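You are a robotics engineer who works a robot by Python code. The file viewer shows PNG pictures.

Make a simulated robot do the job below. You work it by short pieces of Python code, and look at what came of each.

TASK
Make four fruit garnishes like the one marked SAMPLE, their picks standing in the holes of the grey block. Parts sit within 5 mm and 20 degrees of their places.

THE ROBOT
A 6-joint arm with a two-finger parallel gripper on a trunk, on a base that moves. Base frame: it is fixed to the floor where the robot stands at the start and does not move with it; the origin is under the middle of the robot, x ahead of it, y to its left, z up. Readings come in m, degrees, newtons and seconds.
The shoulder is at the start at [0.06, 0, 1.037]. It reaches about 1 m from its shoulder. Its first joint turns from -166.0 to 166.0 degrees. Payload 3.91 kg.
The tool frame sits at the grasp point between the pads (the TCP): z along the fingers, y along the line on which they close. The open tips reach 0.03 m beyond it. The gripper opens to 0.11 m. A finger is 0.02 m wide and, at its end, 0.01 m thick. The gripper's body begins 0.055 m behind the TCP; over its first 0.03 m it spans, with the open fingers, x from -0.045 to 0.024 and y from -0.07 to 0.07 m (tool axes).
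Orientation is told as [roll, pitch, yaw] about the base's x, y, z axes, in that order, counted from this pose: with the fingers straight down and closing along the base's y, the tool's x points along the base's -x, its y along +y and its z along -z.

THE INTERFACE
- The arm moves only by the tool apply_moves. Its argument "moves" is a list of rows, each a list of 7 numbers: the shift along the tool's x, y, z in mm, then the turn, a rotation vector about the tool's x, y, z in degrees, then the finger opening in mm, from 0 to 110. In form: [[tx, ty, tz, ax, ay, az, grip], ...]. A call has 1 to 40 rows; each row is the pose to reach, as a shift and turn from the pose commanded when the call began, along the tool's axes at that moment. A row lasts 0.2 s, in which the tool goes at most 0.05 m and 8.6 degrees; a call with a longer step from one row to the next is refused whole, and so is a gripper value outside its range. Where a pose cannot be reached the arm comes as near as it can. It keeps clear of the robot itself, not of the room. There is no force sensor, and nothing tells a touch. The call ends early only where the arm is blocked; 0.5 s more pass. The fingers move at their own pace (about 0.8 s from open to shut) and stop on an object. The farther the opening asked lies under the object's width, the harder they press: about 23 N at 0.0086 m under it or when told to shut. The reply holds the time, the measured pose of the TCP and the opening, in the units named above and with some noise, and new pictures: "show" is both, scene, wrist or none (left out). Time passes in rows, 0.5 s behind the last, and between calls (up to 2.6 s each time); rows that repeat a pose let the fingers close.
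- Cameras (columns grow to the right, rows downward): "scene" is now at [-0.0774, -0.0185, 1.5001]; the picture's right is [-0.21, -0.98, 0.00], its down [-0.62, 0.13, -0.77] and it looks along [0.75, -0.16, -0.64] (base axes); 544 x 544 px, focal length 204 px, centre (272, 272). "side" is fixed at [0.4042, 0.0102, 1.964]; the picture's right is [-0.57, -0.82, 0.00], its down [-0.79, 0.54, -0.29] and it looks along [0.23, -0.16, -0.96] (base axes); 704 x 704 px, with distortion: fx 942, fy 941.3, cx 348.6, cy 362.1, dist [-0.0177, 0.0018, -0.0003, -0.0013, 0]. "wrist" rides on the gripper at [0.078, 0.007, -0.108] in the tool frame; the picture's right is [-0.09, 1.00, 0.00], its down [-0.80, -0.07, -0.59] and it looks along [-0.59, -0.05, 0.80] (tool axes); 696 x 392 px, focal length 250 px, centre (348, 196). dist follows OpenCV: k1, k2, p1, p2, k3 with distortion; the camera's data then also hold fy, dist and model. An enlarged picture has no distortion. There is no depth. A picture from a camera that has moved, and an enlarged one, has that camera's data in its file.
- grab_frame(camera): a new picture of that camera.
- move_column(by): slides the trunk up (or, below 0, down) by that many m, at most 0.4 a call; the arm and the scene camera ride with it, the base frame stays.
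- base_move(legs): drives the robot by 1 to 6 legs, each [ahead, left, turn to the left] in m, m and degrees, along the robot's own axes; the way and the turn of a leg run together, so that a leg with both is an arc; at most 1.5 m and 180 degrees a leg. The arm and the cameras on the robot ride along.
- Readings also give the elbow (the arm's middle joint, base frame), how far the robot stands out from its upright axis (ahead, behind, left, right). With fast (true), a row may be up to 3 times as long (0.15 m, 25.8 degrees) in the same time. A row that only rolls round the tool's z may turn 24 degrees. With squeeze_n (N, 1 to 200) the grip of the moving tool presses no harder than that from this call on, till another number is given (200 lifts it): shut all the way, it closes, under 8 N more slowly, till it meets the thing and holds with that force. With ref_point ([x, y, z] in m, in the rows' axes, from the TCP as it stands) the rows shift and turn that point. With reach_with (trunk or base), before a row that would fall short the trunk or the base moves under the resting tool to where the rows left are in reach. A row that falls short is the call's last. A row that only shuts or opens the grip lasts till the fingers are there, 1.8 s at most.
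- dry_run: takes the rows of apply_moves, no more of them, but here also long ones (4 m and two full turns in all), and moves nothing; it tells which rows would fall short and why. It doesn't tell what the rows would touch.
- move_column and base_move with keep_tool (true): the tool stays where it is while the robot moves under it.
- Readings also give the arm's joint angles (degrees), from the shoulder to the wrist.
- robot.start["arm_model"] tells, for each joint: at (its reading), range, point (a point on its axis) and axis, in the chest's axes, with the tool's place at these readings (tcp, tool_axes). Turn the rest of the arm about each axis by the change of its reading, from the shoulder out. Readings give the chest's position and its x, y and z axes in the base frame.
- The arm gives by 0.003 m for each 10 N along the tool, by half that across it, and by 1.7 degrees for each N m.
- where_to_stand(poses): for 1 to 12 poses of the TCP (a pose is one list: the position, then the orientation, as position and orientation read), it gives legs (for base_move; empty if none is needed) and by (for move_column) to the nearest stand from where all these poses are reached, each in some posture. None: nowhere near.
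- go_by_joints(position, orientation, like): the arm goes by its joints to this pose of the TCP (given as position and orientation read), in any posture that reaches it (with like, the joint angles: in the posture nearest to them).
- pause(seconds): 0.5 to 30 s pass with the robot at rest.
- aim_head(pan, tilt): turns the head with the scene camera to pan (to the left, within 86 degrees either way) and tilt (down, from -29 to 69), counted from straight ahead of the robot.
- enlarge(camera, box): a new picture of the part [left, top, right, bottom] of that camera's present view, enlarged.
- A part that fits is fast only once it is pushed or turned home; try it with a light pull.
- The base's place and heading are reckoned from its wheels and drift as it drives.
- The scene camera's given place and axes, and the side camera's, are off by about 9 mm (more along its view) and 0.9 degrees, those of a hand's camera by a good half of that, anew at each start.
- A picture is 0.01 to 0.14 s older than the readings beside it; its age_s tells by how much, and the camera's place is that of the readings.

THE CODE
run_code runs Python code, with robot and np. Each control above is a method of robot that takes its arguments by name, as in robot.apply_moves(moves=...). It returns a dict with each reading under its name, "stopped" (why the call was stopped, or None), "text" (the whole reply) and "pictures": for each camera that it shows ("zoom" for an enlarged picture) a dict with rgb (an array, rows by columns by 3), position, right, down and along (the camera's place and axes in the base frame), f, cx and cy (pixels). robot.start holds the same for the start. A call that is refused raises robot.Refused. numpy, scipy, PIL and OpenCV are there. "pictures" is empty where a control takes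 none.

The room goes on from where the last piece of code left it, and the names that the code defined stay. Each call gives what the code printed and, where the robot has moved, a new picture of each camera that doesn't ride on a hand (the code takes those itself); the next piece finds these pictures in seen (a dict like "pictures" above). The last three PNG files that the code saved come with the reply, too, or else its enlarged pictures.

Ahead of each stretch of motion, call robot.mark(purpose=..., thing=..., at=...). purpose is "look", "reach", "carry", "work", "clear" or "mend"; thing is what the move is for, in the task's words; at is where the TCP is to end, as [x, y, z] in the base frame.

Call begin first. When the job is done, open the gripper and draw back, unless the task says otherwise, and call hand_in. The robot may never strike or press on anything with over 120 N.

Request:
begin()

```text
The code runs in /workdir/runs/start0.
time: 0.0
position: [0.1792, 0.307, 1.1121]
orientation: [0.0, 0.0, 0.1]
width: 0.1099
joint angles: [-80.3, 5.6, 0.0, 101.3, 0.0, 73.2, 80.3]
elbow: [0.0603, -0.0097, 1.4727]
trunk travel left (down, up): [-0.452, 0.088]
robot x, y, heading: [0.0015, 0.0017, -0.0]
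stands out: [0.28, 0.28, 0.377, 0.28]
chest position: [0.0, 0.0012, 1.037]
chest axes: [[1.0, 0.0, 0.0003], [0.0, 1.0, -0.0007], [-0.0003, 0.0007, 1.0]]
head pan, tilt: [-11.8, 39.7]
at 0 s; pictures: scene, side
```

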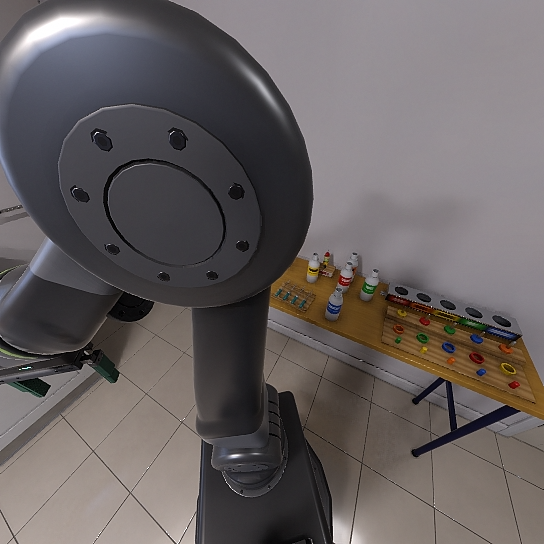

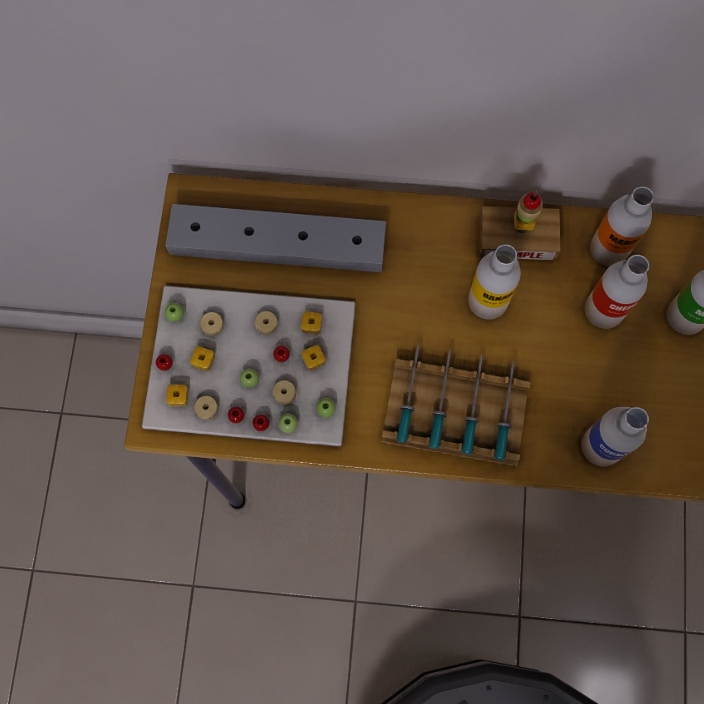

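```python
import json
from PIL import Image
print({k:v for k,v in robot.start.items() if k not in('pictures','text')})
for c,p in robot.start['pictures'].items(): print(c,{k:v for k,v in p.items() if k!='rgb'})
def sv(p,n):
    Image.fromarray(np.asarray(p['rgb']).astype(np.uint8)).save(n)
r=robot.enlarge(camera='side',box=[470,170,590,290]); zs=r['pictures']['zoom']; sv(zs,'a.png'); print({k:v for k,v in zs.items() if k!='rgb'})
r=robot.enlarge(camera='side',box=[130,240,370,480]); zt=r['pictures']['zoom']; sv(zt,'b.png')
r=robot.enlarge(camera='side',box=[370,320,540,490]); zp=r['pictures']['zoom']; sv(zp,'c.png')
```

```text
{'stopped': None, 'time': 0.0, 'position': [0.1792, 0.307, 1.1121], 'orientation': [0.0, 0.0, 0.1], 'width': 0.1099, 'joint angles': [-80.3, 5.6, 0.0, 101.3, 0.0, 73.2, 80.3], 'elbow': [0.0603, -0.0097, 1.4727], 'trunk travel left (down, up)': [-0.452, 0.088], 'robot x, y, heading': [0.0015, 0.0017, -0.0], 'stands out': [0.28, 0.28, 0.377, 0.28], 'chest position': [0.0, 0.0012, 1.037], 'chest axes': [[1.0, 0.0, 0.0003], [0.0, 1.0, -0.0007], [-0.0003, 0.0007, 1.0]], 'head pan, tilt': [-11.8, 39.7], 'arm_model': {'at': [-80.31, 5.56, 0.0, 101.28, 0.0, 73.16, 80.3], 'range': [[-164.0, 164.0], [-84.0, 118.0], [0.0, 0.0], [2.0, 152.0], [-164.0, 164.0], [-115.0, 115.0], [-172.0, 172.0]], 'point': [[0.0603, -0.0006, -0.1799], [0.0603, -0.0007, 0.0001], [0.0625, 0.0115, 0.1285], [0.0591, -0.009, 0.4329], [0.0752, 0.0855, 0.3517], [0.1788, 0.3055, 0.2809], [0.1788, 0.3056, 0.2109]], 'axis': [[-0.0003, 0.0007, -1.0], [-0.9857, 0.1684, 0.0004], [0.0, 0.0, 0.0], [-0.9857, 0.1684, 0.0004], [0.1611, 0.9436, -0.2891], [-0.9857, 0.1684, 0.0004], [-0.0003, 0.0007, -1.0]], 'slides': [False, False, False, False, False, False, False], 'tcp': [0.1787, 0.3057, 0.0759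], 'tool_axes': [[-1.0, -0.0001, 0.0003], [-0.0001, 1.0, 0.0007], [-0.0003, 0.0007, -1.0]]}}
scene {'position': array([-0.0774, -0.0185,  1.5001]), 'right': array([-2.052e-01, -9.787e-01,  6.000e-04]), 'down': array([-0.6245,  0.1305, -0.77  ]), 'along': array([ 0.7535, -0.1584, -0.638 ]), 'f': 204.0, 'cx': 272.0, 'cy': 272.0, 'age_s': 0.051}
wrist {'position': array([0.101 , 0.3141, 1.2196]), 'right': array([ 8.87e-02,  9.96e-01, -1.00e-04]), 'down': array([ 0.7999, -0.0712,  0.5959]), 'along': array([ 0.5935, -0.0529, -0.8031]), 'f': 250.1, 'cx': 348.0, 'cy': 196.0, 'age_s': 0.027}
side {'position': array([0.4042, 0.0102, 1.964 ]), 'right': array([-0.5669, -0.8238,  0.    ]), 'down': array([-0.7896,  0.5434, -0.2851]), 'along': array([ 0.2349, -0.1616, -0.9585]), 'f': 942.0, 'cx': 348.6, 'cy': 362.1, 'fy': 941.3, 'dist': array([-0.0177,  0.0018, -0.0003, -0.0013,  0.    ]), 'model': 'radial', 'age_s': 0.029}
{'position': array([0.4042, 0.0102, 1.964 ]), 'right': array([-0.5669, -0.8238,  0.    ]), 'down': array([-0.7896,  0.5434, -0.2851]), 'along': array([ 0.2349, -0.1616, -0.9585]), 'f': 5496.8, 'cx': -709.0, 'cy': 1124.8, 'age_s': 0.029}
at 0 s; pictures: a.png, b.png, c.png
```

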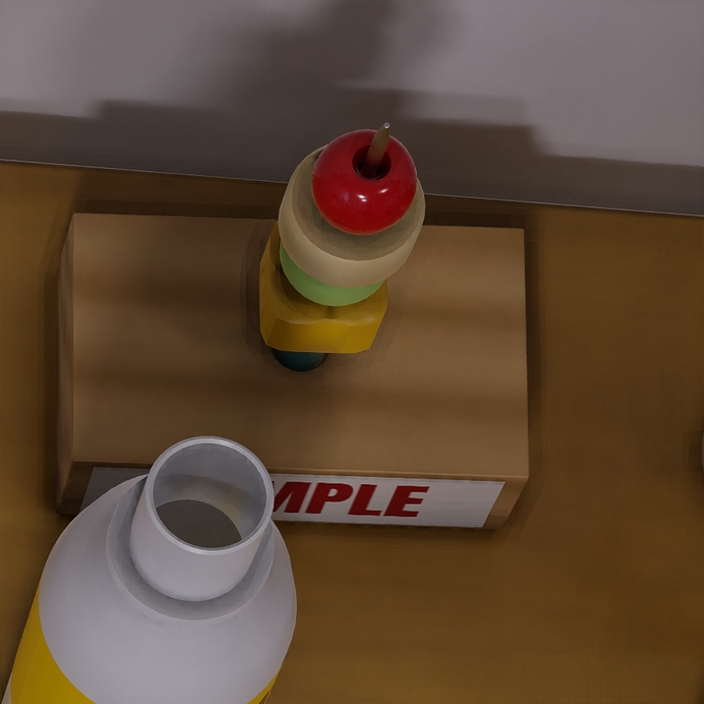

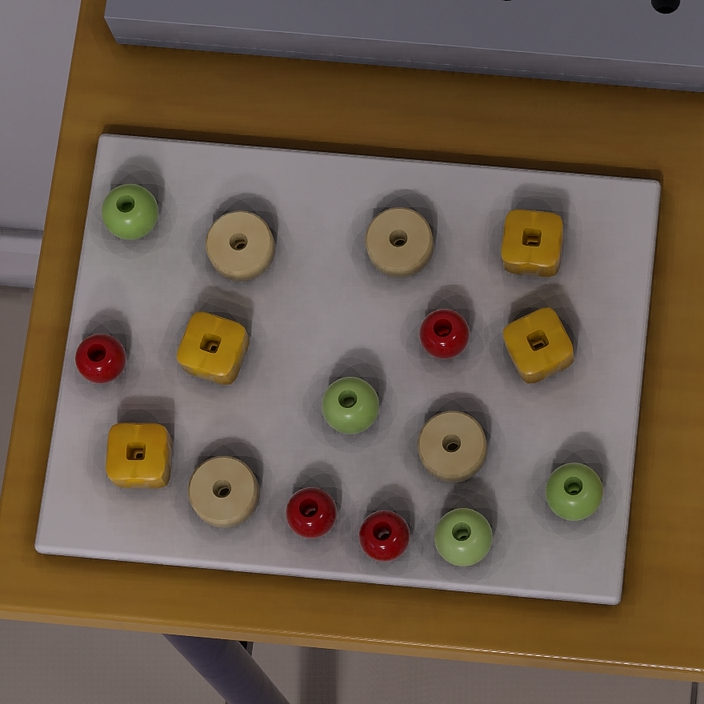

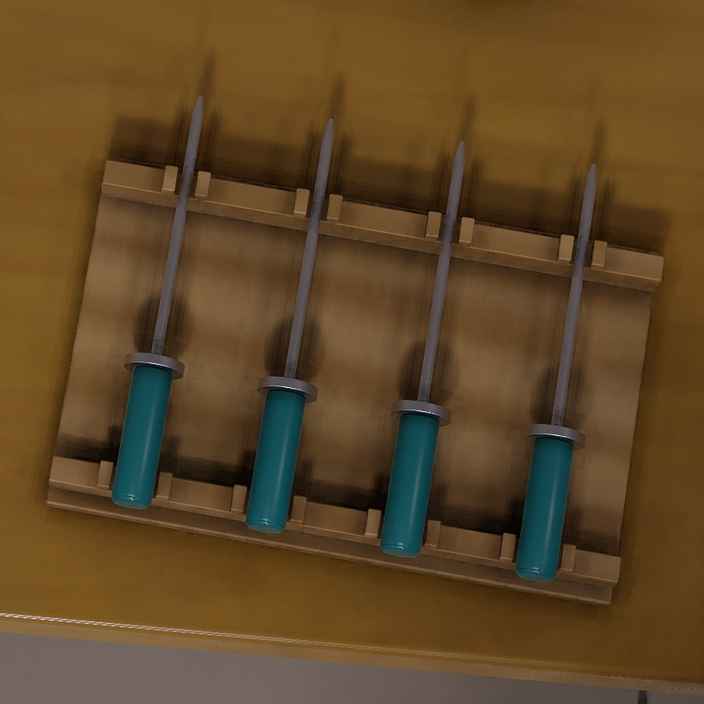

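```python
r=robot.enlarge(camera='scene',box=[295,235,355,295]); zs2=r['pictures']['zoom']; sv(zs2,'a.png'); print({k:v for k,v in zs2.items() if k!='rgb'})
r=robot.enlarge(camera='side',box=[155,130,395,370]); zb=r['pictures']['zoom']; sv(zb,'b.png')
r=robot.enlarge(camera='scene',box=[260,235,370,345]); zp2=r['pictures']['zoom']; sv(zp2,'c.png')
```

```text
{'position': array([-0.0774, -0.0185,  1.5001]), 'right': array([-2.052e-01, -9.787e-01,  6.000e-04]), 'down': array([-0.6245,  0.1305, -0.77  ]), 'along': array([ 0.7535, -0.1584, -0.638 ]), 'f': 1849.5, 'cx': -208.5, 'cy': 335.5, 'age_s': 0.051}
at 0 s; pictures: a.png, b.png, c.png
```

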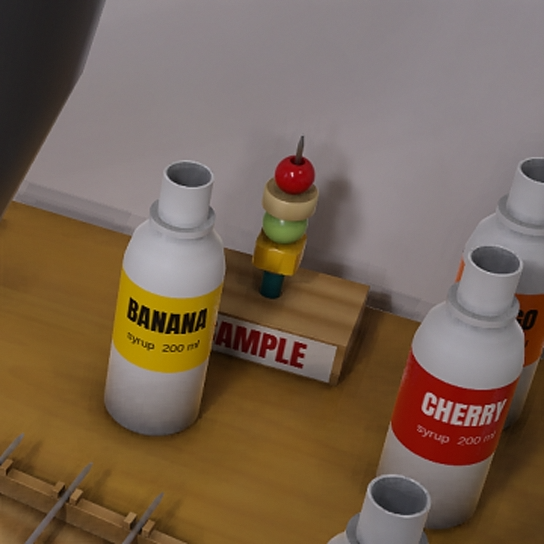

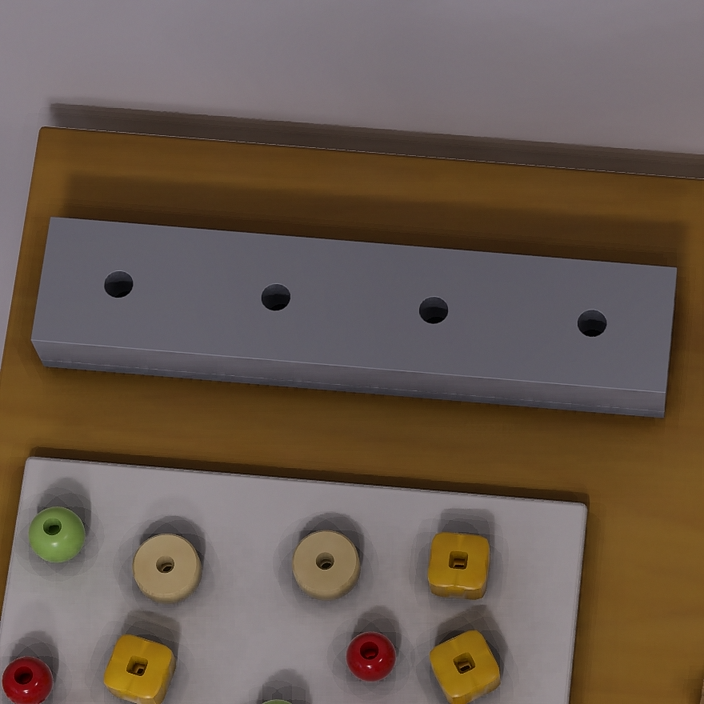

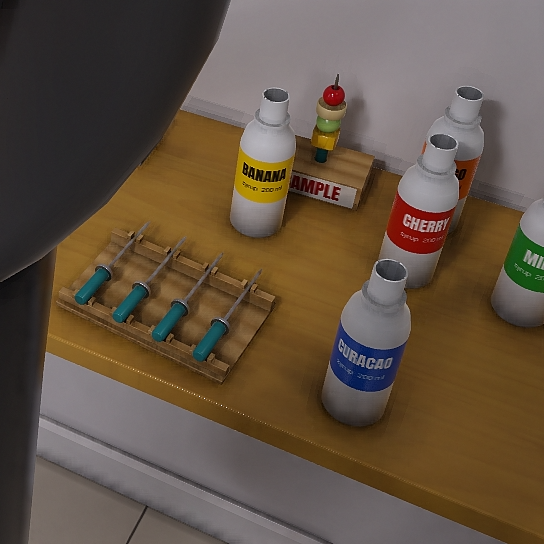

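```python
import cv2
from scipy.spatial.transform import Rotation as Rot
np.set_printoptions(precision=4,suppress=True,linewidth=150)
def ray(p,u,v):
    x=(u-p['cx'])/p['f']; y=(v-p['cy'])/p.get('fy',p['f'])
    if 'dist' in p and p['dist'] is not None:
        K=np.array([[p['f'],0,p['cx']],[0,p.get('fy',p['f']),p['cy']],[0,0,1]])
        x,y=cv2.undistortPoints(np.array([[[u,v]]],float),K,np.array(p['dist'],float))[0,0]
    d=np.array(p['along'])+x*np.array(p['right'])+y*np.array(p['down'])
    return np.array(p['position'],float),d/np.linalg.norm(d)
def tri(rs):
    A=np.zeros((3,3));b=np.zeros(3)
    for o,d in rs:
        M=np.eye(3)-np.outer(d,d);A+=M;b+=M@o
    X=np.linalg.solve(A,b)
    return X,[np.linalg.norm(np.cross(X-o,d)) for o,d in rs]
def onz(p,u,v,z):
    o,d=ray(p,u,v); return o+d*(z-o[2])/d[2]
def proj(p,X):
    q=np.asarray(X)-p['position']; z=q@p['along']
    return np.array([p['cx']+p['f']*(q@p['right'])/z,p['cy']+p.get('fy',p['f'])*(q@p['down'])/z])
for n,a,b in [('tip1',(201,96),(148,221)),('tip2',(331,119),(184,237)),('tip3',(462,141),(222,253)),('tip4',(594,164),(261,270)),
 ('end1',(131,500),(81,298)),('end4',(536,573),(200,355)),('rackFR',(611,603),(222,381)),('rackBR top',(663,257),(276,297))]:
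    print(n,*tri([ray(zp,*a),ray(zp2,*b)]))
for n,a,b in [('tip',(387,124),(302,136)),('cherry',(364,182),(294,174)),('blockFRtop',(529,477),(346,347)),('blockFRbot',(506,529),(336,385)),('blockBRtop',(524,228),(369,286)),('bottle top',(210,492),(188,174)),('handle base',(299,350),(270,291))]:
    print(n,*tri([ray(zs,*a),ray(zs2,*b)]))
```

```text
tip1 [ 0.6565 -0.2688  0.8129] [np.float64(0.0033513102027451216), np.float64(0.0033513102027450913)]
tip2 [ 0.6281 -0.2984  0.8107] [np.float64(0.0031971939919068185), np.float64(0.0031971939919066116)]
tip3 [ 0.5996 -0.3285  0.8091] [np.float64(0.00277311189393606), np.float64(0.002773111893936028)]
tip4 [ 0.5707 -0.3585  0.8072] [np.float64(0.0025619292474160435), np.float64(0.0025619292474161723)]
end1 [ 0.5647 -0.1773  0.8129] [np.float64(0.002916653391569541), np.float64(0.002916653391569532)]
end4 [ 0.4782 -0.2658  0.8092] [np.float64(0.0023074810927759147), np.float64(0.0023074810927757087)]
rackFR [ 0.4591 -0.2824  0.7921] [np.float64(0.003006861242899396), np.float64(0.003006861242899358)]
rackBR top [ 0.5349 -0.3594  0.8054] [np.float64(0.0016251588845289404), np.float64(0.001625158884528945)]
tip [ 0.707  -0.4734  0.9307] [np.float64(0.0005318873825820077), np.float64(0.0005318873825817907)]
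cherry [ 0.7064 -0.4729  0.9056] [np.float64(0.00043378726511649287), np.float64(0.00043378726511654285)]
blockFRtop [ 0.6524 -0.4979  0.8186] [np.float64(0.0010032963293980072), np.float64(0.001003296329397762)]
blockFRbot [ 0.6513 -0.4974  0.7908] [np.float64(0.0014762621622226868), np.float64(0.0014762621622226907)]
blockBRtop [ 0.7012 -0.5348  0.8197] [np.float64(0.0008105739077232537), np.float64(0.0008105739077232156)]
bottle top [ 0.657  -0.3845  0.9517] [np.float64(0.0010342190095732797), np.float64(0.0010342190095733957)]
handle base [ 0.7054 -0.473   0.8225] [np.float64(0.0006412188317131348), np.float64(0.0006412188317131342)]
at 0 s; pictures: none, as the robot has not moved
```

```python
side=robot.start['pictures']['side']
ZT=0.785
for n,a in [('tabBL',(169,174)),('tabFL',(125,448)),('tabF',(700,497)),('tabB',(700,216))]:
    print(n,onz(side,*a,ZT))
for n,a in [('h1',(118.5,284)),('h2',(276,297)),('h3',(433.5,310)),('h4',(592,323)),('BL',(51,217)),('BR',(677,268)),('FL',(32,340)),('FR',(667,392))]:
    print(n,onz(zb,*a,0.82))
for n,a in [('FLb',(44,366)),('FRb',(664,417))]:
    print(n,onz(zb,*a,ZT))
fr={'g1':(130,211),'b1':(240,243),'b2':(399,240),'y1':(532,241),'r1':(100,358),'y2':(212,346),'r2':(444,333),'y3':(538,343),'g2':(350,405),'b3':(452,444),'y4':(138,453),'b4':(223,490),'r3':(311,512),'r4':(384,535),'g3':(464,537),'g4':(574,491)}
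for n,a in fr.items(): print(n,onz(zt,*a,0.805))
print('scale mm/px',1000*np.linalg.norm(onz(zt,300,400,.805)-onz(zt,301,400,.805)))
for n,a in [('t1',(201,96)),('c1',(154,365)),('e1',(131,504)),('t4',(594,164)),('c4',(556,436)),('e4',(536,577))]: print(n,onz(zp,*a,0.81))
print('scale mm/px',1000*np.linalg.norm(onz(zp,300,400,.81)-onz(zp,301,400,.81)))
print('scale mm/px',1000*np.linalg.norm(onz(zb,300,300,.82)-onz(zb,301,300,.82)))
r=robot.enlarge(camera='side',box=[230,330,330,430]); z1=r['pictures']['zoom']; sv(z1,'a.png')
r=robot.enlarge(camera='side',box=[270,200,390,320]); z2=r['pictures']['zoom']; sv(z2,'b.png')
r=robot.enlarge(camera='scene',box=[312,246,342,276]); z3=r['pictures']['zoom']; sv(z3,'c.png')
```

```text
tabBL [ 1.0593 -0.1378  0.785 ]
tabFL [0.7603 0.1103 0.785 ]
tabF [ 0.2967 -0.4523  0.785 ]
tabB [ 0.5918 -0.7055  0.785 ]
h1 [ 0.9537 -0.1216  0.82  ]
h2 [ 0.908  -0.1768  0.82  ]
h3 [ 0.8624 -0.2318  0.82  ]
h4 [ 0.8166 -0.2871  0.82  ]
BL [ 0.9994 -0.1139  0.82  ]
BR [ 0.817  -0.3342  0.82  ]
FL [ 0.9525 -0.0751  0.82  ]
FR [ 0.7701 -0.2956  0.82  ]
FLb [ 0.955  -0.0755  0.785 ]
FRb [ 0.772  -0.2967  0.785 ]
g1 [ 0.8734 -0.0365  0.805 ]
b1 [ 0.8329 -0.0689  0.805 ]
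b2 [ 0.7941 -0.1277  0.805 ]
y1 [ 0.7603 -0.1761  0.805 ]
r1 [0.8226 0.01   0.805 ]
y2 [ 0.7994 -0.0333  0.805 ]
r2 [ 0.7467 -0.1204  0.805 ]
y3 [ 0.7195 -0.1519  0.805 ]
g2 [ 0.7425 -0.0686  0.805 ]
b3 [ 0.7026 -0.0956  0.805 ]
y4 [0.7765 0.0188 0.805 ]
b4 [ 0.7416 -0.0028  0.805 ]
r3 [ 0.7118 -0.0288  0.805 ]
r4 [ 0.6854 -0.0492  0.805 ]
g3 [ 0.6652 -0.0771  0.805 ]
g4 [ 0.6552 -0.1274  0.805 ]
scale mm/px 0.4361712481658817
t1 [ 0.6568 -0.2729  0.81  ]
c1 [ 0.5951 -0.2108  0.81  ]
e1 [ 0.5639 -0.18    0.81  ]
t4 [ 0.5699 -0.3603  0.81  ]
c4 [ 0.5079 -0.2984  0.81  ]
e4 [ 0.4768 -0.2672  0.81  ]
scale mm/px 0.3041505766537866
scale mm/px 0.4513031240075234
at 0 s; pictures: a.png, b.png, c.png
```

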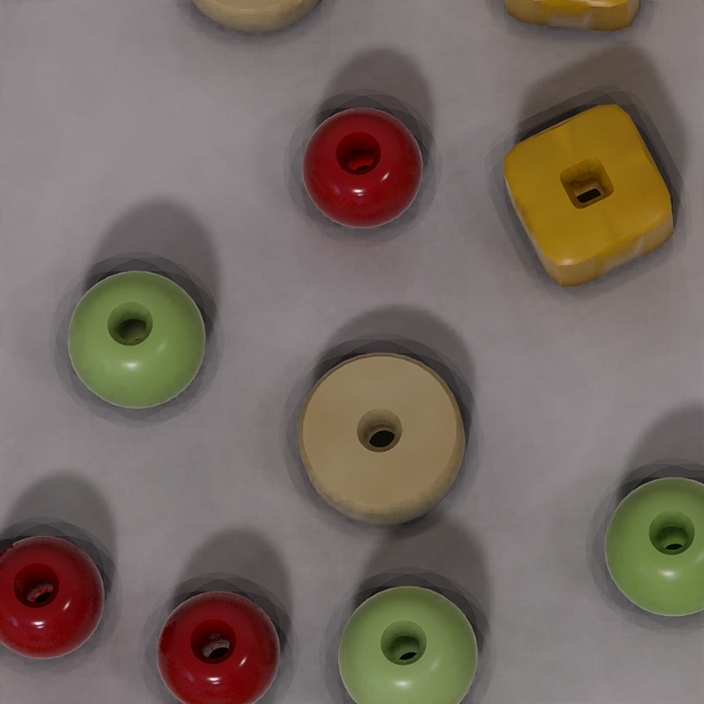

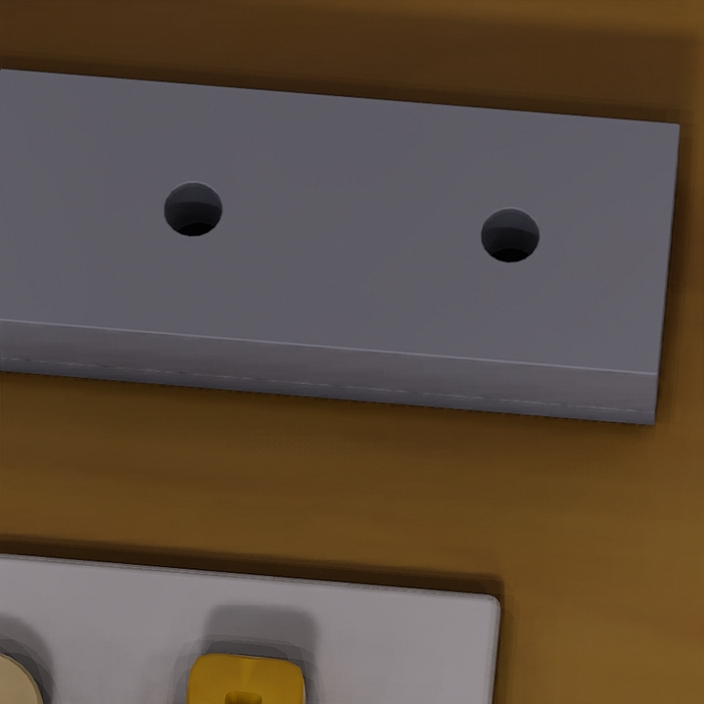

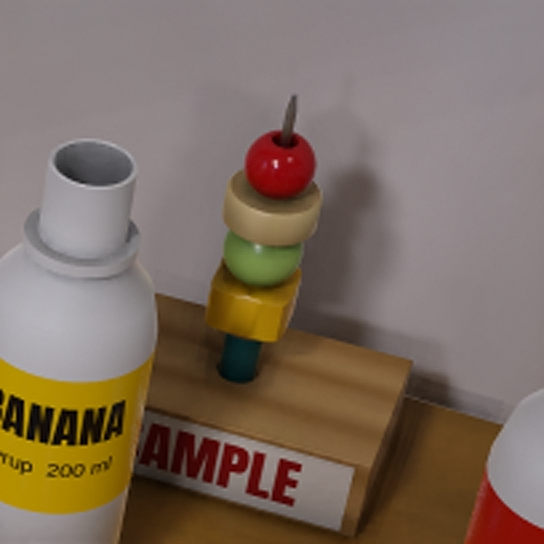

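```python
r=robot.grab_frame(camera='wrist'); w0=r['pictures']['wrist']; sv(w0,'a.png')
r=robot.enlarge(camera='scene',box=[0,260,170,430]); sv(r['pictures']['zoom'],'b.png')
print(r['text'])
import inspect
print([m for m in dir(robot) if not m.startswith('_')])
```

```text
3.20 times; it has an f, cx and cy of its own
['Refused', 'start']
at 0 s; pictures: a.png, b.png
```

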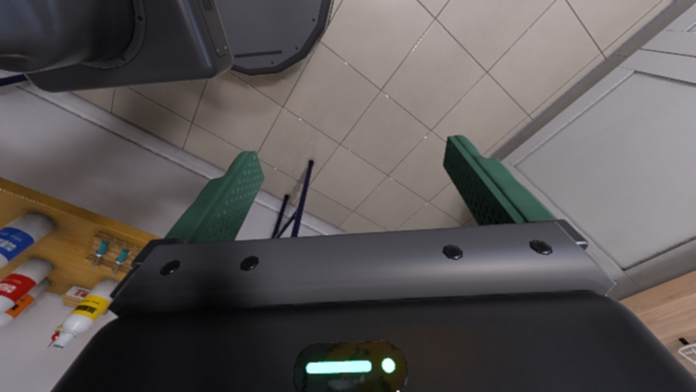

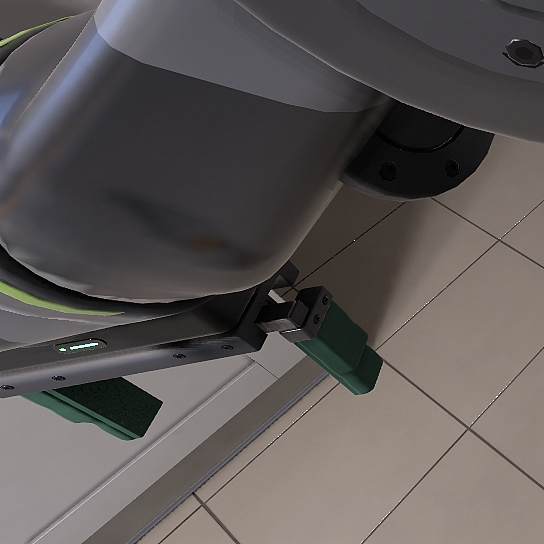

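```python
r=robot.enlarge(camera='wrist',box=[160,120,290,250]); fl=r['pictures']['zoom']; sv(fl,'a.png')
r=robot.enlarge(camera='wrist',box=[425,115,555,245]); frr=r['pictures']['zoom']; sv(frr,'b.png')
print({k:v for k,v in fl.items() if k!='rgb'},fl['rgb'].shape)
R0=np.diag([-1.,1,-1])
def Rof(o): return Rot.from_euler('xyz',o,degrees=True).as_matrix()@R0
def oof(R): return Rot.from_matrix(R@R0.T).as_euler('xyz',degrees=True)
s=robot.start
P=np.array(s['position']);R=Rof(s['orientation'])
for y in(-.055,.055):
  for x in(-.01,.01):
    for z in (0.03,0,-0.03):
      print(x,y,z,proj(fl if y<0 else frr,P+R@np.array([x,y,z])))
print(R.T@(w0['position']-P),R.T@w0['right'],R.T@w0['down'],R.T@w0['along'])
print(r.keys())
```

```text
{'position': array([0.101 , 0.3141, 1.2196]), 'right': array([ 0.0887,  0.996 , -0.0001]), 'down': array([ 0.7999, -0.0712,  0.5959]), 'along': array([ 0.5935, -0.0529, -0.8031]), 'f': 754.3, 'cx': 718.9, 'cy': 229.2, 'age_s': 0.027} (392, 696, 3)
-0.01 -0.055 0.03 [473.7459 197.9225]
-0.01 -0.055 0 [432.1411 287.5645]
-0.01 -0.055 -0.03 [373.5363 413.8346]
0.01 -0.055 0.03 [446.0377 117.2941]
0.01 -0.055 0 [395.51   200.1848]
0.01 -0.055 -0.03 [322.0261 320.7351]
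-0.01 0.055 0.03 [181.4075 174.1596]
-0.01 0.055 0 [227.7058 260.8471]
-0.01 0.055 -0.03 [293.9239 384.832 ]
0.01 0.055 0.03 [193.1424  87.204 ]
0.01 0.055 0 [246.1402 165.3083]
0.01 0.055 -0.03 [324.643  281.0003]
[ 0.0782  0.0072 -0.1075] [-0.0904  0.9958  0.0001] [-0.7998 -0.0726 -0.5959] [-0.5934 -0.0539  0.8031]
dict_keys(['stopped', 'text', '3.02 times; it has an f, cx and cy of its own', 'pictures'])
at 0 s; pictures: a.png, b.png
```

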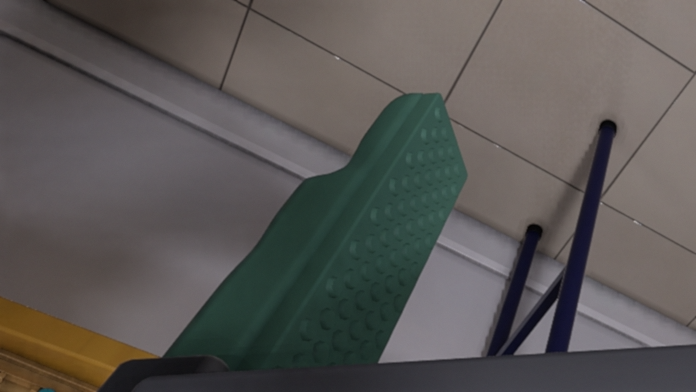

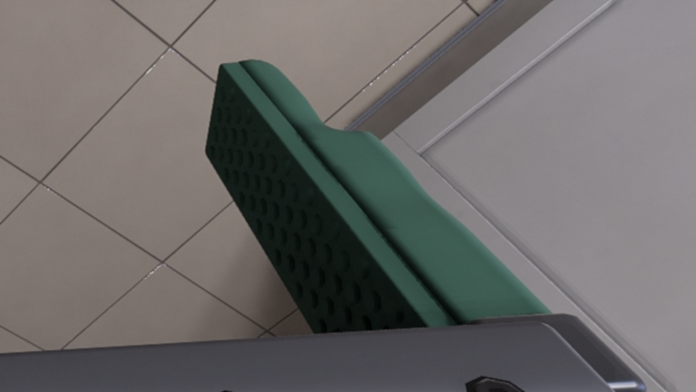

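```python
from scipy.optimize import least_squares
TH=np.radians(-39.5); U=np.array([np.cos(TH),np.sin(TH),0]); V=np.array([-np.sin(TH),np.cos(TH),0]); Z=np.array([0,0,1.])
def uv(X): return np.array([X@U,X@V,X[2]])
def xy(u,v,z): return u*U+v*V+z*Z
for a in [(500,160),(590,75),(675,0),(310,162),(286,197)]: print('floor',a,uv(onz(w0,*a,0)),onz(w0,*a,0))
sc=robot.start['pictures']['scene']
for a in [(0,455),(60,400),(110,345)]: print('floor sc',a,uv(onz(sc,*a,0)))
for n,a in [('ban',(506,255)),('cherry',(636,266)),('orange',(643,197)),('blue',(636,418))]: print(n,uv(onz(side,*a,0.952)))
AM=robot.start['arm_model']
JI=[0,1,3,4,5,6]
def fk_chest(q):
    T=np.eye(4); pts=[]
    for i in range(7):
        p=np.array(AM['point'][i]); pts.append(T[:3,:3]@p+T[:3,3])
        if i==2: continue
        a=np.array(AM['axis'][i]); a=a/np.linalg.norm(a)
        Ri=Rot.from_rotvec(a*np.radians(q[i]-AM['at'][i])).as_matrix()
        Ti=np.eye(4);Ti[:3,:3]=Ri;Ti[:3,3]=p-Ri@p;T=T@Ti
    Rt=np.array(AM['tool_axes']).T
    return T[:3,:3]@np.array(AM['tcp'])+T[:3,3],T[:3,:3]@Rt,np.array(pts)
def ik(P,R,q0,chest):
    def f(x):
        q=np.zeros(7);q[JI]=x
        p,r,_=fk_chest(q)
        return np.r_[(p+chest-P)*1000,Rot.from_matrix(r@R.T).as_rotvec()*300,(x-np.array(q0)[JI])*1e-3]
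    s=least_squares(f,np.array(q0,float)[JI]); q=np.zeros(7);q[JI]=s.x
    return q,np.linalg.norm(s.fun[:6])
def toolR(az,pitch):
    # az: azimuth (deg, base) the hand faces; pitch: 90 = fingers down, <90 pointing forward, >90 pointing back
    return Rot.from_euler('z',az,degrees=True).as_matrix()@Rot.from_euler('y',pitch-90,degrees=True).as_matrix()@R0
print(toolR(0,30))
for (su,sv_,zc) in [(0.20,0.33,0.87),(0.20,0.30,0.80),(0.22,0.36,0.95)]:
    chest=xy(su,sv_,zc)-np.array([0.06,0,0]); print('stand',chest)
    q0=[40,30,0,90,0,60,0]
    for n,g,az,pt in [('p1',(0.582,.217,.81),-45,120),('p4',(0.571,.094,.81),-45,120),('h1',(.813,.513,.84),-39.5,30),('h4',(.813,.298,.84),-39.5,30),('h1L',(.813,.513,.84),-90,30),('h4L',(.813,.298,.84),-90,30),
       ('f near',(.56,.36,.80),-39.5,90),('f far',(.70,.53,.80),-39.5,90),('t1',(.813,.513,.96),-39.5,90),('t4',(.813,.298,.96),-39.5,90)]:
        R=toolR(az,pt);P=xy(*g)-0.02*R[:,2]
        q,e=ik(P,R,q0,chest); print(n,q.round(0),round(e,2))
```

```text
floor (500, 160) [-0.0494  1.3668  0.    ] [0.8313 1.0861 0.    ]
floor (590, 75) [-0.5417  1.3294  0.    ] [0.4276 1.3703 0.    ]
floor (675, 0) [-0.8577  1.324   0.    ] [0.1803 1.5672 0.    ]
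floor (310, 162) [0.5505 0.5131 0.    ] [0.7511 0.0457 0.    ]
floor (286, 197) [0.8444 0.5107 0.    ] [ 0.9764 -0.143   0.    ]
floor sc (0, 455) [-0.5483  1.3717 -0.    ]
floor sc (60, 400) [-0.2548  1.3961 -0.    ]
floor sc (110, 345) [0.1349 1.5027 0.    ]
ban [0.7505 0.1201 0.952 ]
cherry [ 0.75   -0.0309  0.952 ]
orange [ 0.8392 -0.0393  0.952 ]
blue [ 0.5686 -0.0308  0.952 ]
[[-0.5    0.     0.866]
 [ 0.     1.     0.   ]
 [-0.866  0.    -0.5  ]]
stand [0.3042 0.1274 0.87  ]
p1 [46. 38.  0. 84. -1. 88. -1.] 0.0
p4 [ 60.  42.   0.  79.  -7.  89. -13.] 0.0
h1 [ 16.  37.   0.  86.  88. -21. -76.] 0.0
h4 [ 35.  35.   0. 100.  15. -15. -12.] 0.0
h1L [  3.  52.   0.  78. -68.  69. 125.] 0.0
h4L [ 25.  43.   0.  96. -87.  52. 132.] 0.0
f near [ 24.  21.   0. 108.  -0.  51.  15.] 0.0
f far [11. 40.  0. 77. -0. 63. 29.] 0.0
t1 [17. 46.  0. 40. -0. 95. 23.] 0.0
t4 [36. 42.  0. 47. -0. 92.  3.] 0.0
stand [0.2851 0.1043 0.8   ]
p1 [43. 32.  0. 81.  1. 97.  2.] 0.0
p4 [ 57.  35.   0.  77.  -6.  97. -11.] 0.0
h1 [  16.   33.    0.   99. -115.   23.  129.] 0.0
h4 [ 38.  26.   0.  91.  80.  -1. -80.] 14.05
h1L [  0.  49.   0.  71. -63.  76. 116.] 0.0
h4L [ 21.  38.   0.  92. -77.  56. 120.] 0.0
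f near [ 20.  14.   0. 102.  -0.  64.  20.] 0.0
f far [ 8. 36.  0. 70. -0. 73. 32.] 0.0
t1 [ 15.  48.   0.  24.  -0. 108.  25.] 0.0
t4 [ 34.  41.   0.  36.  -0. 102.   6.] 0.0
stand [0.3387 0.1378 0.95  ]
p1 [50. 45.  0. 89. -3. 76. -4.] 0.0
p4 [ 64.  49.   0.  83.  -9.  78. -14.] 0.0
h1 [ 13.  44.   0.  94.  56. -27. -39.] 0.0
h4 [ 39.  44.   0. 106.   1. -31.  -1.] 0.0
h1L [  5.  56.   0.  86. -74.  64. 138.] 0.0
h4L [  30.   50.    0.  102. -102.   50.  148.] 0.0
f near [ 28.  29.   0. 116.  -0.  35.  11.] 0.0
f far [13. 44.  0. 86. -0. 50. 27.] 0.0
t1 [19. 44.  0. 56. -0. 80. 21.] 0.0
t4 [39. 42.  0. 60. -0. 79.  0.] 0.0
at 0 s; pictures: none, as the robot has not moved
```

```python
robot.mark(purpose='reach',thing='picks',at=[0.49,0.43,1.0])
r=robot.base_move(legs=[[0.31,0.12,0]]); print(r['text'])
r=robot.move_column(by=-0.12); print(r['text'])
r=robot.aim_head(pan=-32,tilt=42); print(r['text'])
last=r
```

```text
time: 2.3
position: [0.4889, 0.4276, 1.112]
orientation: [-0.1, -0.1, -0.3]
width: 0.1099
joint angles: [-80.3, 5.6, 0.0, 101.2, 0.0, 73.2, 80.3]
elbow: [0.3671, 0.1137, 1.4677]
trunk travel left (down, up): [-0.452, 0.088]
robot x, y, heading: [0.3086, 0.1211, -0.1]
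stands out: [0.28, 0.28, 0.377, 0.28]
chest position: [0.3092, 0.1208, 1.0367]
chest axes: [[1.0, -0.0038, 0.0008], [0.0038, 1.0, -0.0005], [-0.0008, 0.0005, 1.0]]
head pan, tilt: [-11.8, 39.7]
time: 4.3
position: [0.4886, 0.4274, 0.9937]
orientation: [0.0, -0.1, -0.3]
width: 0.1099
joint angles: [-80.3, 5.5, 0.0, 101.2, 0.0, 73.3, 80.3]
elbow: [0.3669, 0.111, 1.3486]
trunk travel left (down, up): [-0.332, 0.208]
robot x, y, heading: [0.3087, 0.1212, -0.1]
stands out: [0.28, 0.28, 0.377, 0.28]
chest position: [0.3091, 0.1216, 0.9161]
chest axes: [[1.0, -0.0038, 0.0003], [0.0038, 1.0, -0.0007], [-0.0003, 0.0007, 1.0]]
head pan, tilt: [-11.8, 39.7]
time: 5.6
position: [0.4886, 0.4272, 0.9933]
orientation: [-0.1, 0.0, -0.3]
width: 0.1099
joint angles: [-80.3, 5.5, 0.0, 101.2, 0.0, 73.2, 80.3]
elbow: [0.3669, 0.111, 1.3486]
trunk travel left (down, up): [-0.332, 0.208]
robot x, y, heading: [0.3087, 0.1212, -0.1]
stands out: [0.28, 0.28, 0.377, 0.28]
chest position: [0.3091, 0.1216, 0.9161]
chest axes: [[1.0, -0.0038, 0.0003], [0.0038, 1.0, -0.0007], [-0.0003, 0.0007, 1.0]]
head pan, tilt: [-31.9, 42.0]
at 6 s; pictures: scene, side
```

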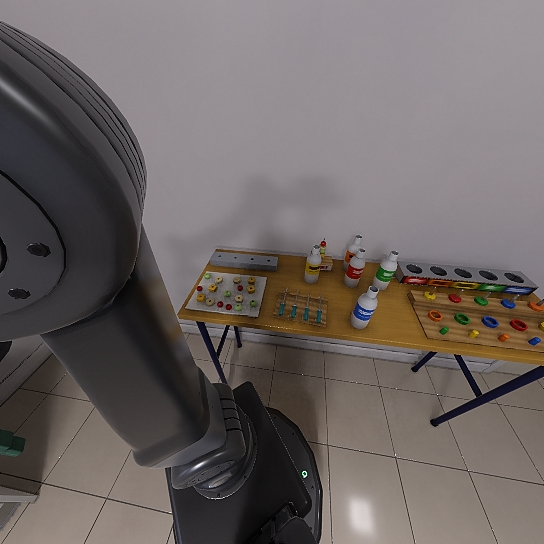

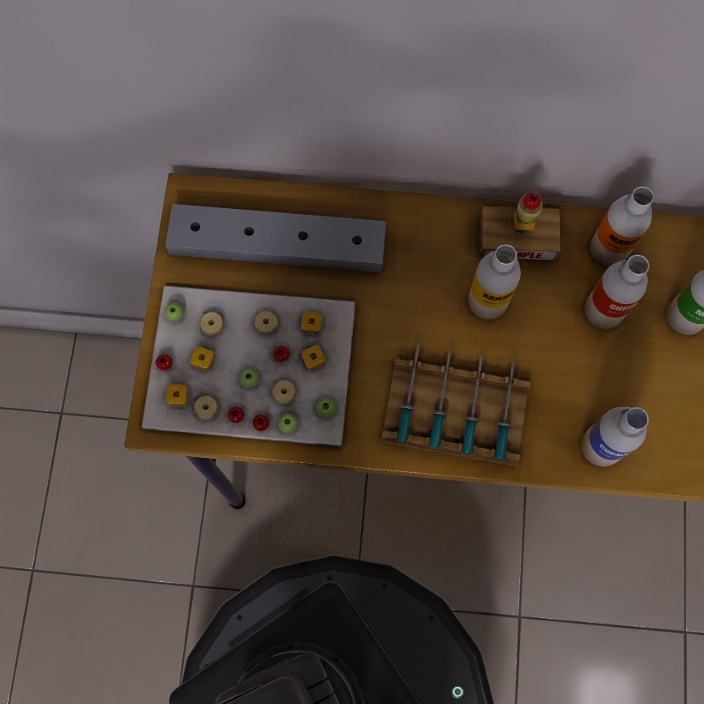

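```python
def zoom(c,box): return robot.enlarge(camera=c,box=[int(b) for b in box])['pictures']['zoom']
S_blk=zoom('scene',[200,225,290,315]); sv(S_blk,'a.png')
S_tray=zoom('scene',[182,245,272,335]); sv(S_tray,'b.png')
S_pk=zoom('scene',[260,245,350,335]); sv(S_pk,'c.png')
S_smp=zoom('scene',[295,228,355,288])
print({k:v for k,v in S_blk.items() if k!='rgb'})
```

```text
{'position': array([0.2181, 0.0729, 1.3766]), 'right': array([-0.532 , -0.8468,  0.0004]), 'down': array([-0.5662,  0.3553, -0.7438]), 'along': array([ 0.6297, -0.3959, -0.6684]), 'f': 1233.0, 'cx': 435.2, 'cy': 284.1, 'age_s': 0.031}
at 6 s; pictures: a.png, b.png, c.png
```

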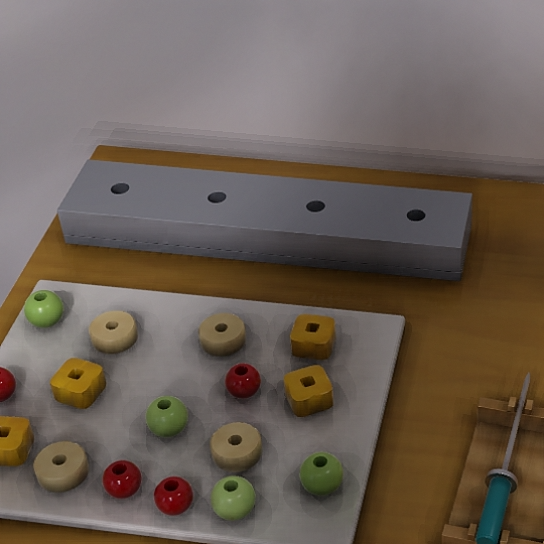

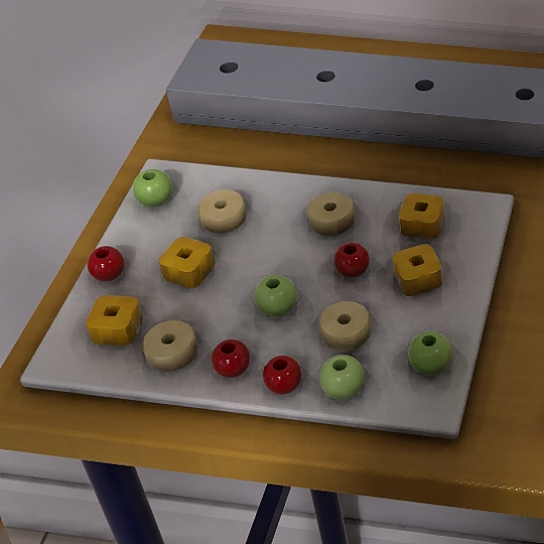

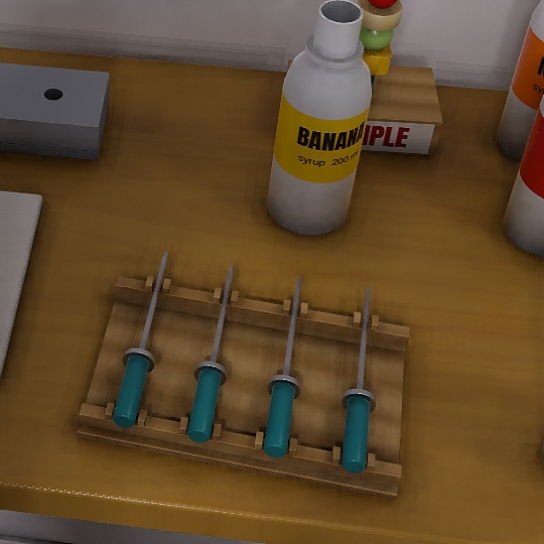

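```python
from scipy.interpolate import PchipInterpolator, CubicSpline
from scipy.spatial.transform import Slerp
ST={'P':np.array([0.4886,0.4273,0.9935]),'R':Rof([-0.05,-0.05,-0.3]),'g':110.,'last':last}
def meas(r): return np.array(r['position']),Rof(r['orientation'])
def plan(wps,v=40.,w=7.,ease=True,g0=None):
    """wps: list of (P,R,grip). returns list of poses, smooth path through them"""
    Ps=[ST['P']]+[np.array(a[0],float) for a in wps]; Rs=[ST['R']]+[a[1] for a in wps]; Gs=[ST['g'] if g0 is None else g0]+[a[2] for a in wps]
    T=[0]
    for i in range(len(wps)):
        vv=wps[i][3] if len(wps[i])>3 else v
        d=np.linalg.norm(Ps[i+1]-Ps[i])*1000/vv; a=np.degrees(Rot.from_matrix(Rs[i].T@Rs[i+1]).magnitude())/w
        T.append(T[-1]+max(d,a,0.3))
    T=np.array(T); sp=PchipInterpolator(T,np.array([uv(p) for p in Ps])) ; sl=Slerp(T,Rot.from_matrix(np.array(Rs)))
    n=int(np.ceil(T[-1]))+(1 if ease else 0)
    while True:
        wt=np.ones(n)
        if ease and n>2: wt[0]=.55; wt[-1]=.45
        ts=np.clip(np.cumsum(wt)/wt.sum()*T[-1],0,T[-1])
        out=[(xy(*sp(t)),sl(t).as_matrix(),float(np.interp(t,T,Gs))) for t in ts]
        pp=[(Ps[0],Rs[0])]+out
        if all(np.linalg.norm(pp[i+1][0]-pp[i][0])<0.049 and np.degrees(Rot.from_matrix(pp[i][1].T@pp[i+1][1]).magnitude())<8.4 for i in range(n)): return out
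        n+=1
def rows_of(poses):
    return [[float(x) for x in np.r_[ST['R'].T@(P-ST['P'])*1000,np.degrees(Rot.from_matrix(ST['R'].T@R).as_rotvec()),np.clip(g,0,110)]] for P,R,g in poses]
LOG=[]
def run(poses,**kw):
    r=robot.apply_moves(moves=rows_of(poses),**kw)
    ST['P'],ST['R'],ST['g']=poses[-1][0].copy(),poses[-1][1].copy(),poses[-1][2]; ST['last']=r
    P,R=meas(r)
    e=uv(P-ST['P'])*1000; er=uv(np.degrees(Rot.from_matrix(R@ST['R'].T).as_rotvec()))
    LOG.append((ST['P'].copy(),ST['R'].copy(),r))
    print('t',r['time'],'rows',len(poses),'tcp uvz',uv(P),'err mm',e.round(1),'deg',er.round(2),'w',r['width'],'q',r['joint angles'],'chest z',r['chest position'][2],'STOP' if r['stopped'] else '',r['stopped'] or '')
    return r
def go(wps,v=40.,w=7.,**kw): return run(plan(wps,v,w),**kw)
def dry(poses):
    print(robot.dry_run(moves=rows_of(poses))['text'])
def sim(poses,step=1):
    q=np.array(ST['last']['joint angles'],float); ch=np.array(ST['last']['chest position'])
    for i,(P,R,g) in enumerate(poses):
        q,e=ik(P,R,q,ch)
        if i%step==0 or i==len(poses)-1: print(i,uv(P),q.round(0),round(e,1))
AZ=-39.5
pl=plan([(xy(0.40,0.65,1.0),toolR(-15,90),90),(xy(0.64,0.47,0.99),toolR(AZ,90),70)])
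sim(pl,3); dry(pl)
```

```text
0 [0.129  0.6425 0.9945] [-76.   5.   0. 102.  -0.  74.  78.] 0.0
3 [0.2537 0.6486 0.9984] [-54.   5.   0. 101.  -0.  74.  61.] 0.0
6 [0.3683 0.65   0.9999] [-35.   9.   0.  96.  -0.  75.  48.] 0.0
9 [0.4727 0.6312 0.9991] [-19.  15.   0.  90.  -0.  75.  41.] 0.0
12 [0.5686 0.5552 0.9952] [-2. 18.  0. 87. -0. 75. 33.] 0.0
15 [0.64 0.47 0.99] [13. 22.  0. 83. -0. 75. 26.] 0.0
every row is in reach
at 6 s; pictures: scene, side
```

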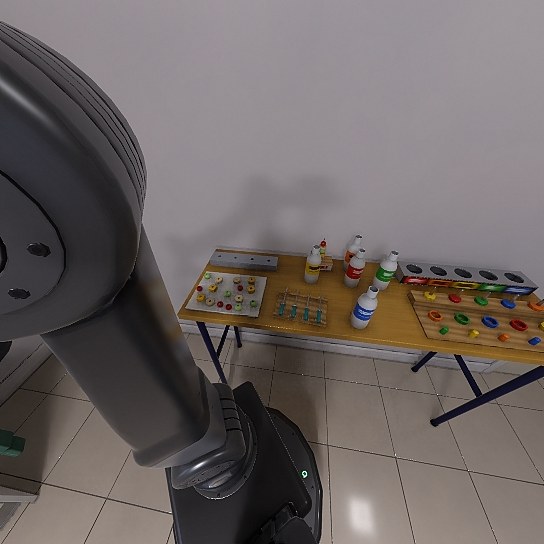

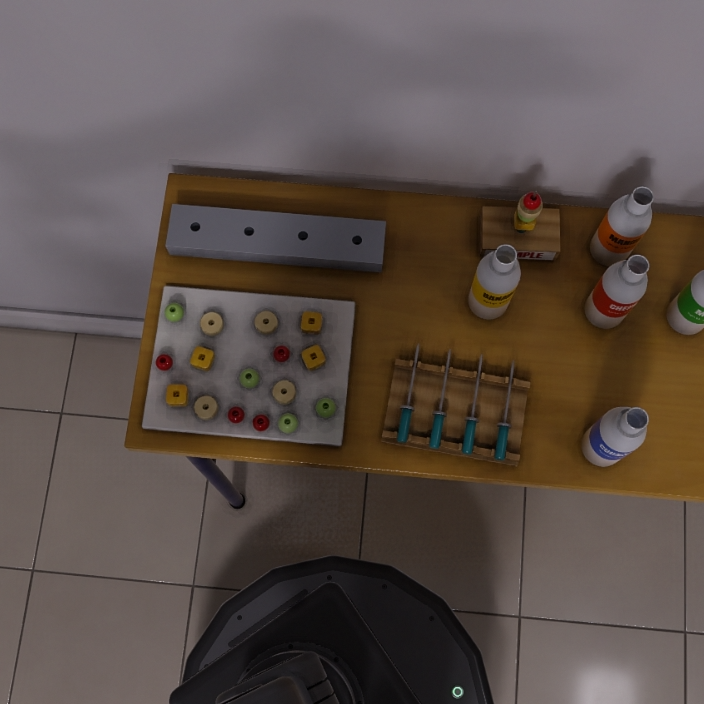

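```python
SIDE={}
for n,(x,y) in {'hA':(165,175),'hB':(272,185),'tA':(135,280),'tB':(240,290),'tC':(135,340),'tD':(240,340),'pA':(375,338),'pB':(425,350)}.items():
    SIDE[n]=zoom('side',[x,y,x+120,y+120])
robot.mark(purpose='reach',thing='first pick',at=list(xy(0.64,0.47,0.99)))
r=run(pl)
W1=robot.grab_frame(camera='wrist')['pictures']['wrist']; sv(W1,'a.png'); print(r['text']); print({k:v for k,v in W1.items() if k!='rgb'})
P,R=meas(r); print(R.T@(W1['position']-P),R.T@W1['right'],R.T@W1['along'])
```

```text
t 10.2 rows 16 tcp uvz [0.6427 0.4706 0.9882] err mm [ 2.7  0.6 -1.8] deg [-0.3  0.3  0. ] w 0.0703 q [12.8, 22.3, 0.0, 82.5, -0.2, 75.6, 26.5] chest z 0.9167  
time: 10.2
position: [0.7953, -0.0457, 0.9882]
orientation: [-0.3, 0.3, -39.5]
width: 0.0703
joint angles: [12.8, 22.3, 0.0, 82.5, -0.2, 75.6, 26.5]
elbow: [0.4821, 0.0951, 1.3359]
joints allow a turn about the tool's z of: [140.0, -190.0]
trunk travel left (down, up): [-0.332, 0.208]
robot x, y, heading: [0.3087, 0.1212, -0.1]
stands out: [0.546, 0.28, 0.28, 0.28]
chest position: [0.31, 0.1195, 0.9167]
chest axes: [[1.0, -0.0038, -0.0008], [0.0038, 1.0, 0.0004], [0.0008, -0.0004, 1.0]]
head pan, tilt: [-31.9, 42.0]
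{'position': array([0.7396, 0.0093, 1.0966]), 'right': array([ 0.702 ,  0.7121, -0.0053]), 'down': array([ 0.5765, -0.5641,  0.5912]), 'along': array([ 0.418 , -0.4181, -0.8065]), 'f': 250.1, 'cx': 348.0, 'cy': 196.0, 'age_s': 0.041}
[ 0.0785  0.0064 -0.108 ] [-0.0888  0.996  -0.0004] [-0.5927 -0.0525  0.8037]
at 10 s; pictures: scene, side, a.png
```

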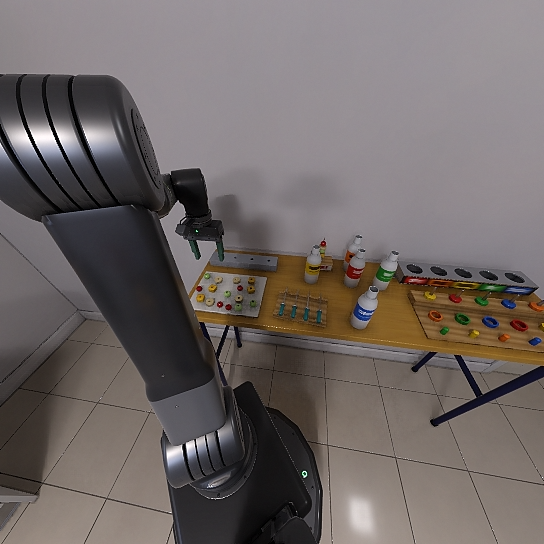

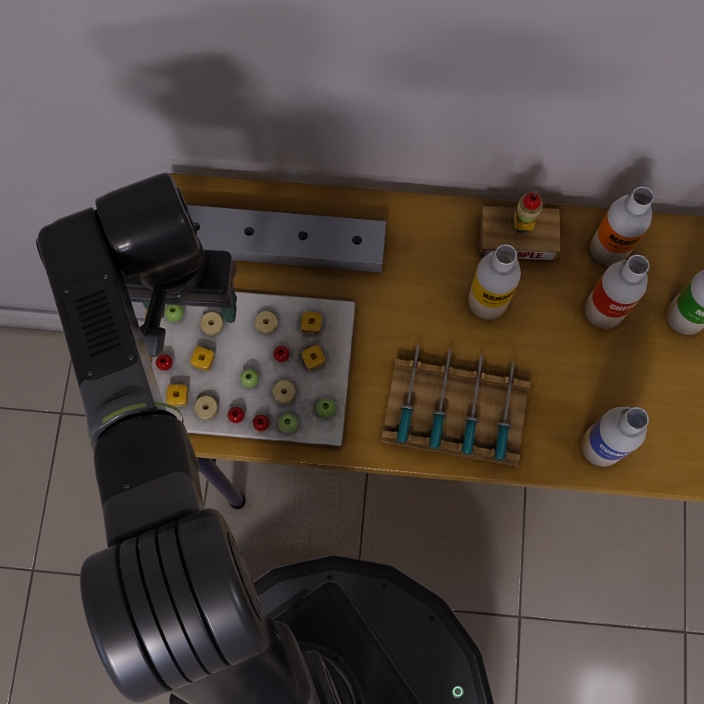

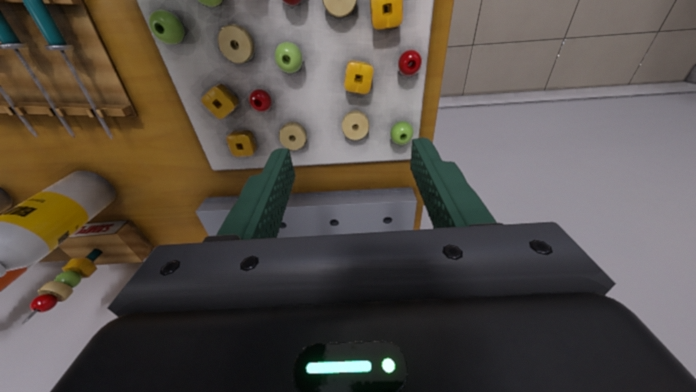

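```python
a=zoom('side',[70,170,280,380]); sv(a,'a.png'); G_side=a
b=zoom('scene',[150,165,250,265]); sv(b,'b.png'); G_sc=b
for i in range(3):
    w=robot.grab_frame(camera='wrist')['pictures']['wrist']; print(w['position'],w['along'],w['age_s'])
VIEWS={}
def snap(name,boxes):
    d={'r':ST['last'],'full':robot.grab_frame(camera='wrist')['pictures']['wrist'],'z':[zoom('wrist',b) for b in boxes]}
    VIEWS[name]=d; return d
d=snap('W1',[[140,0,300,90],[270,0,430,90],[190,80,350,170],[320,80,480,170],[260,170,420,260],[0,30,213,150]])
sv(d['z'][3],'c.png'); print(d['z'][3]['rgb'].shape,d['z'][3]['f'])
```

```text
[0.7396 0.0093 1.0966] [ 0.418  -0.4181 -0.8065] 0.041
[0.7396 0.0093 1.0966] [ 0.418  -0.4181 -0.8065] 0.041
[0.7396 0.0093 1.0966] [ 0.418  -0.4181 -0.8065] 0.041
(392, 696, 3) 1088.1
at 10 s; pictures: a.png, b.png, c.png
```

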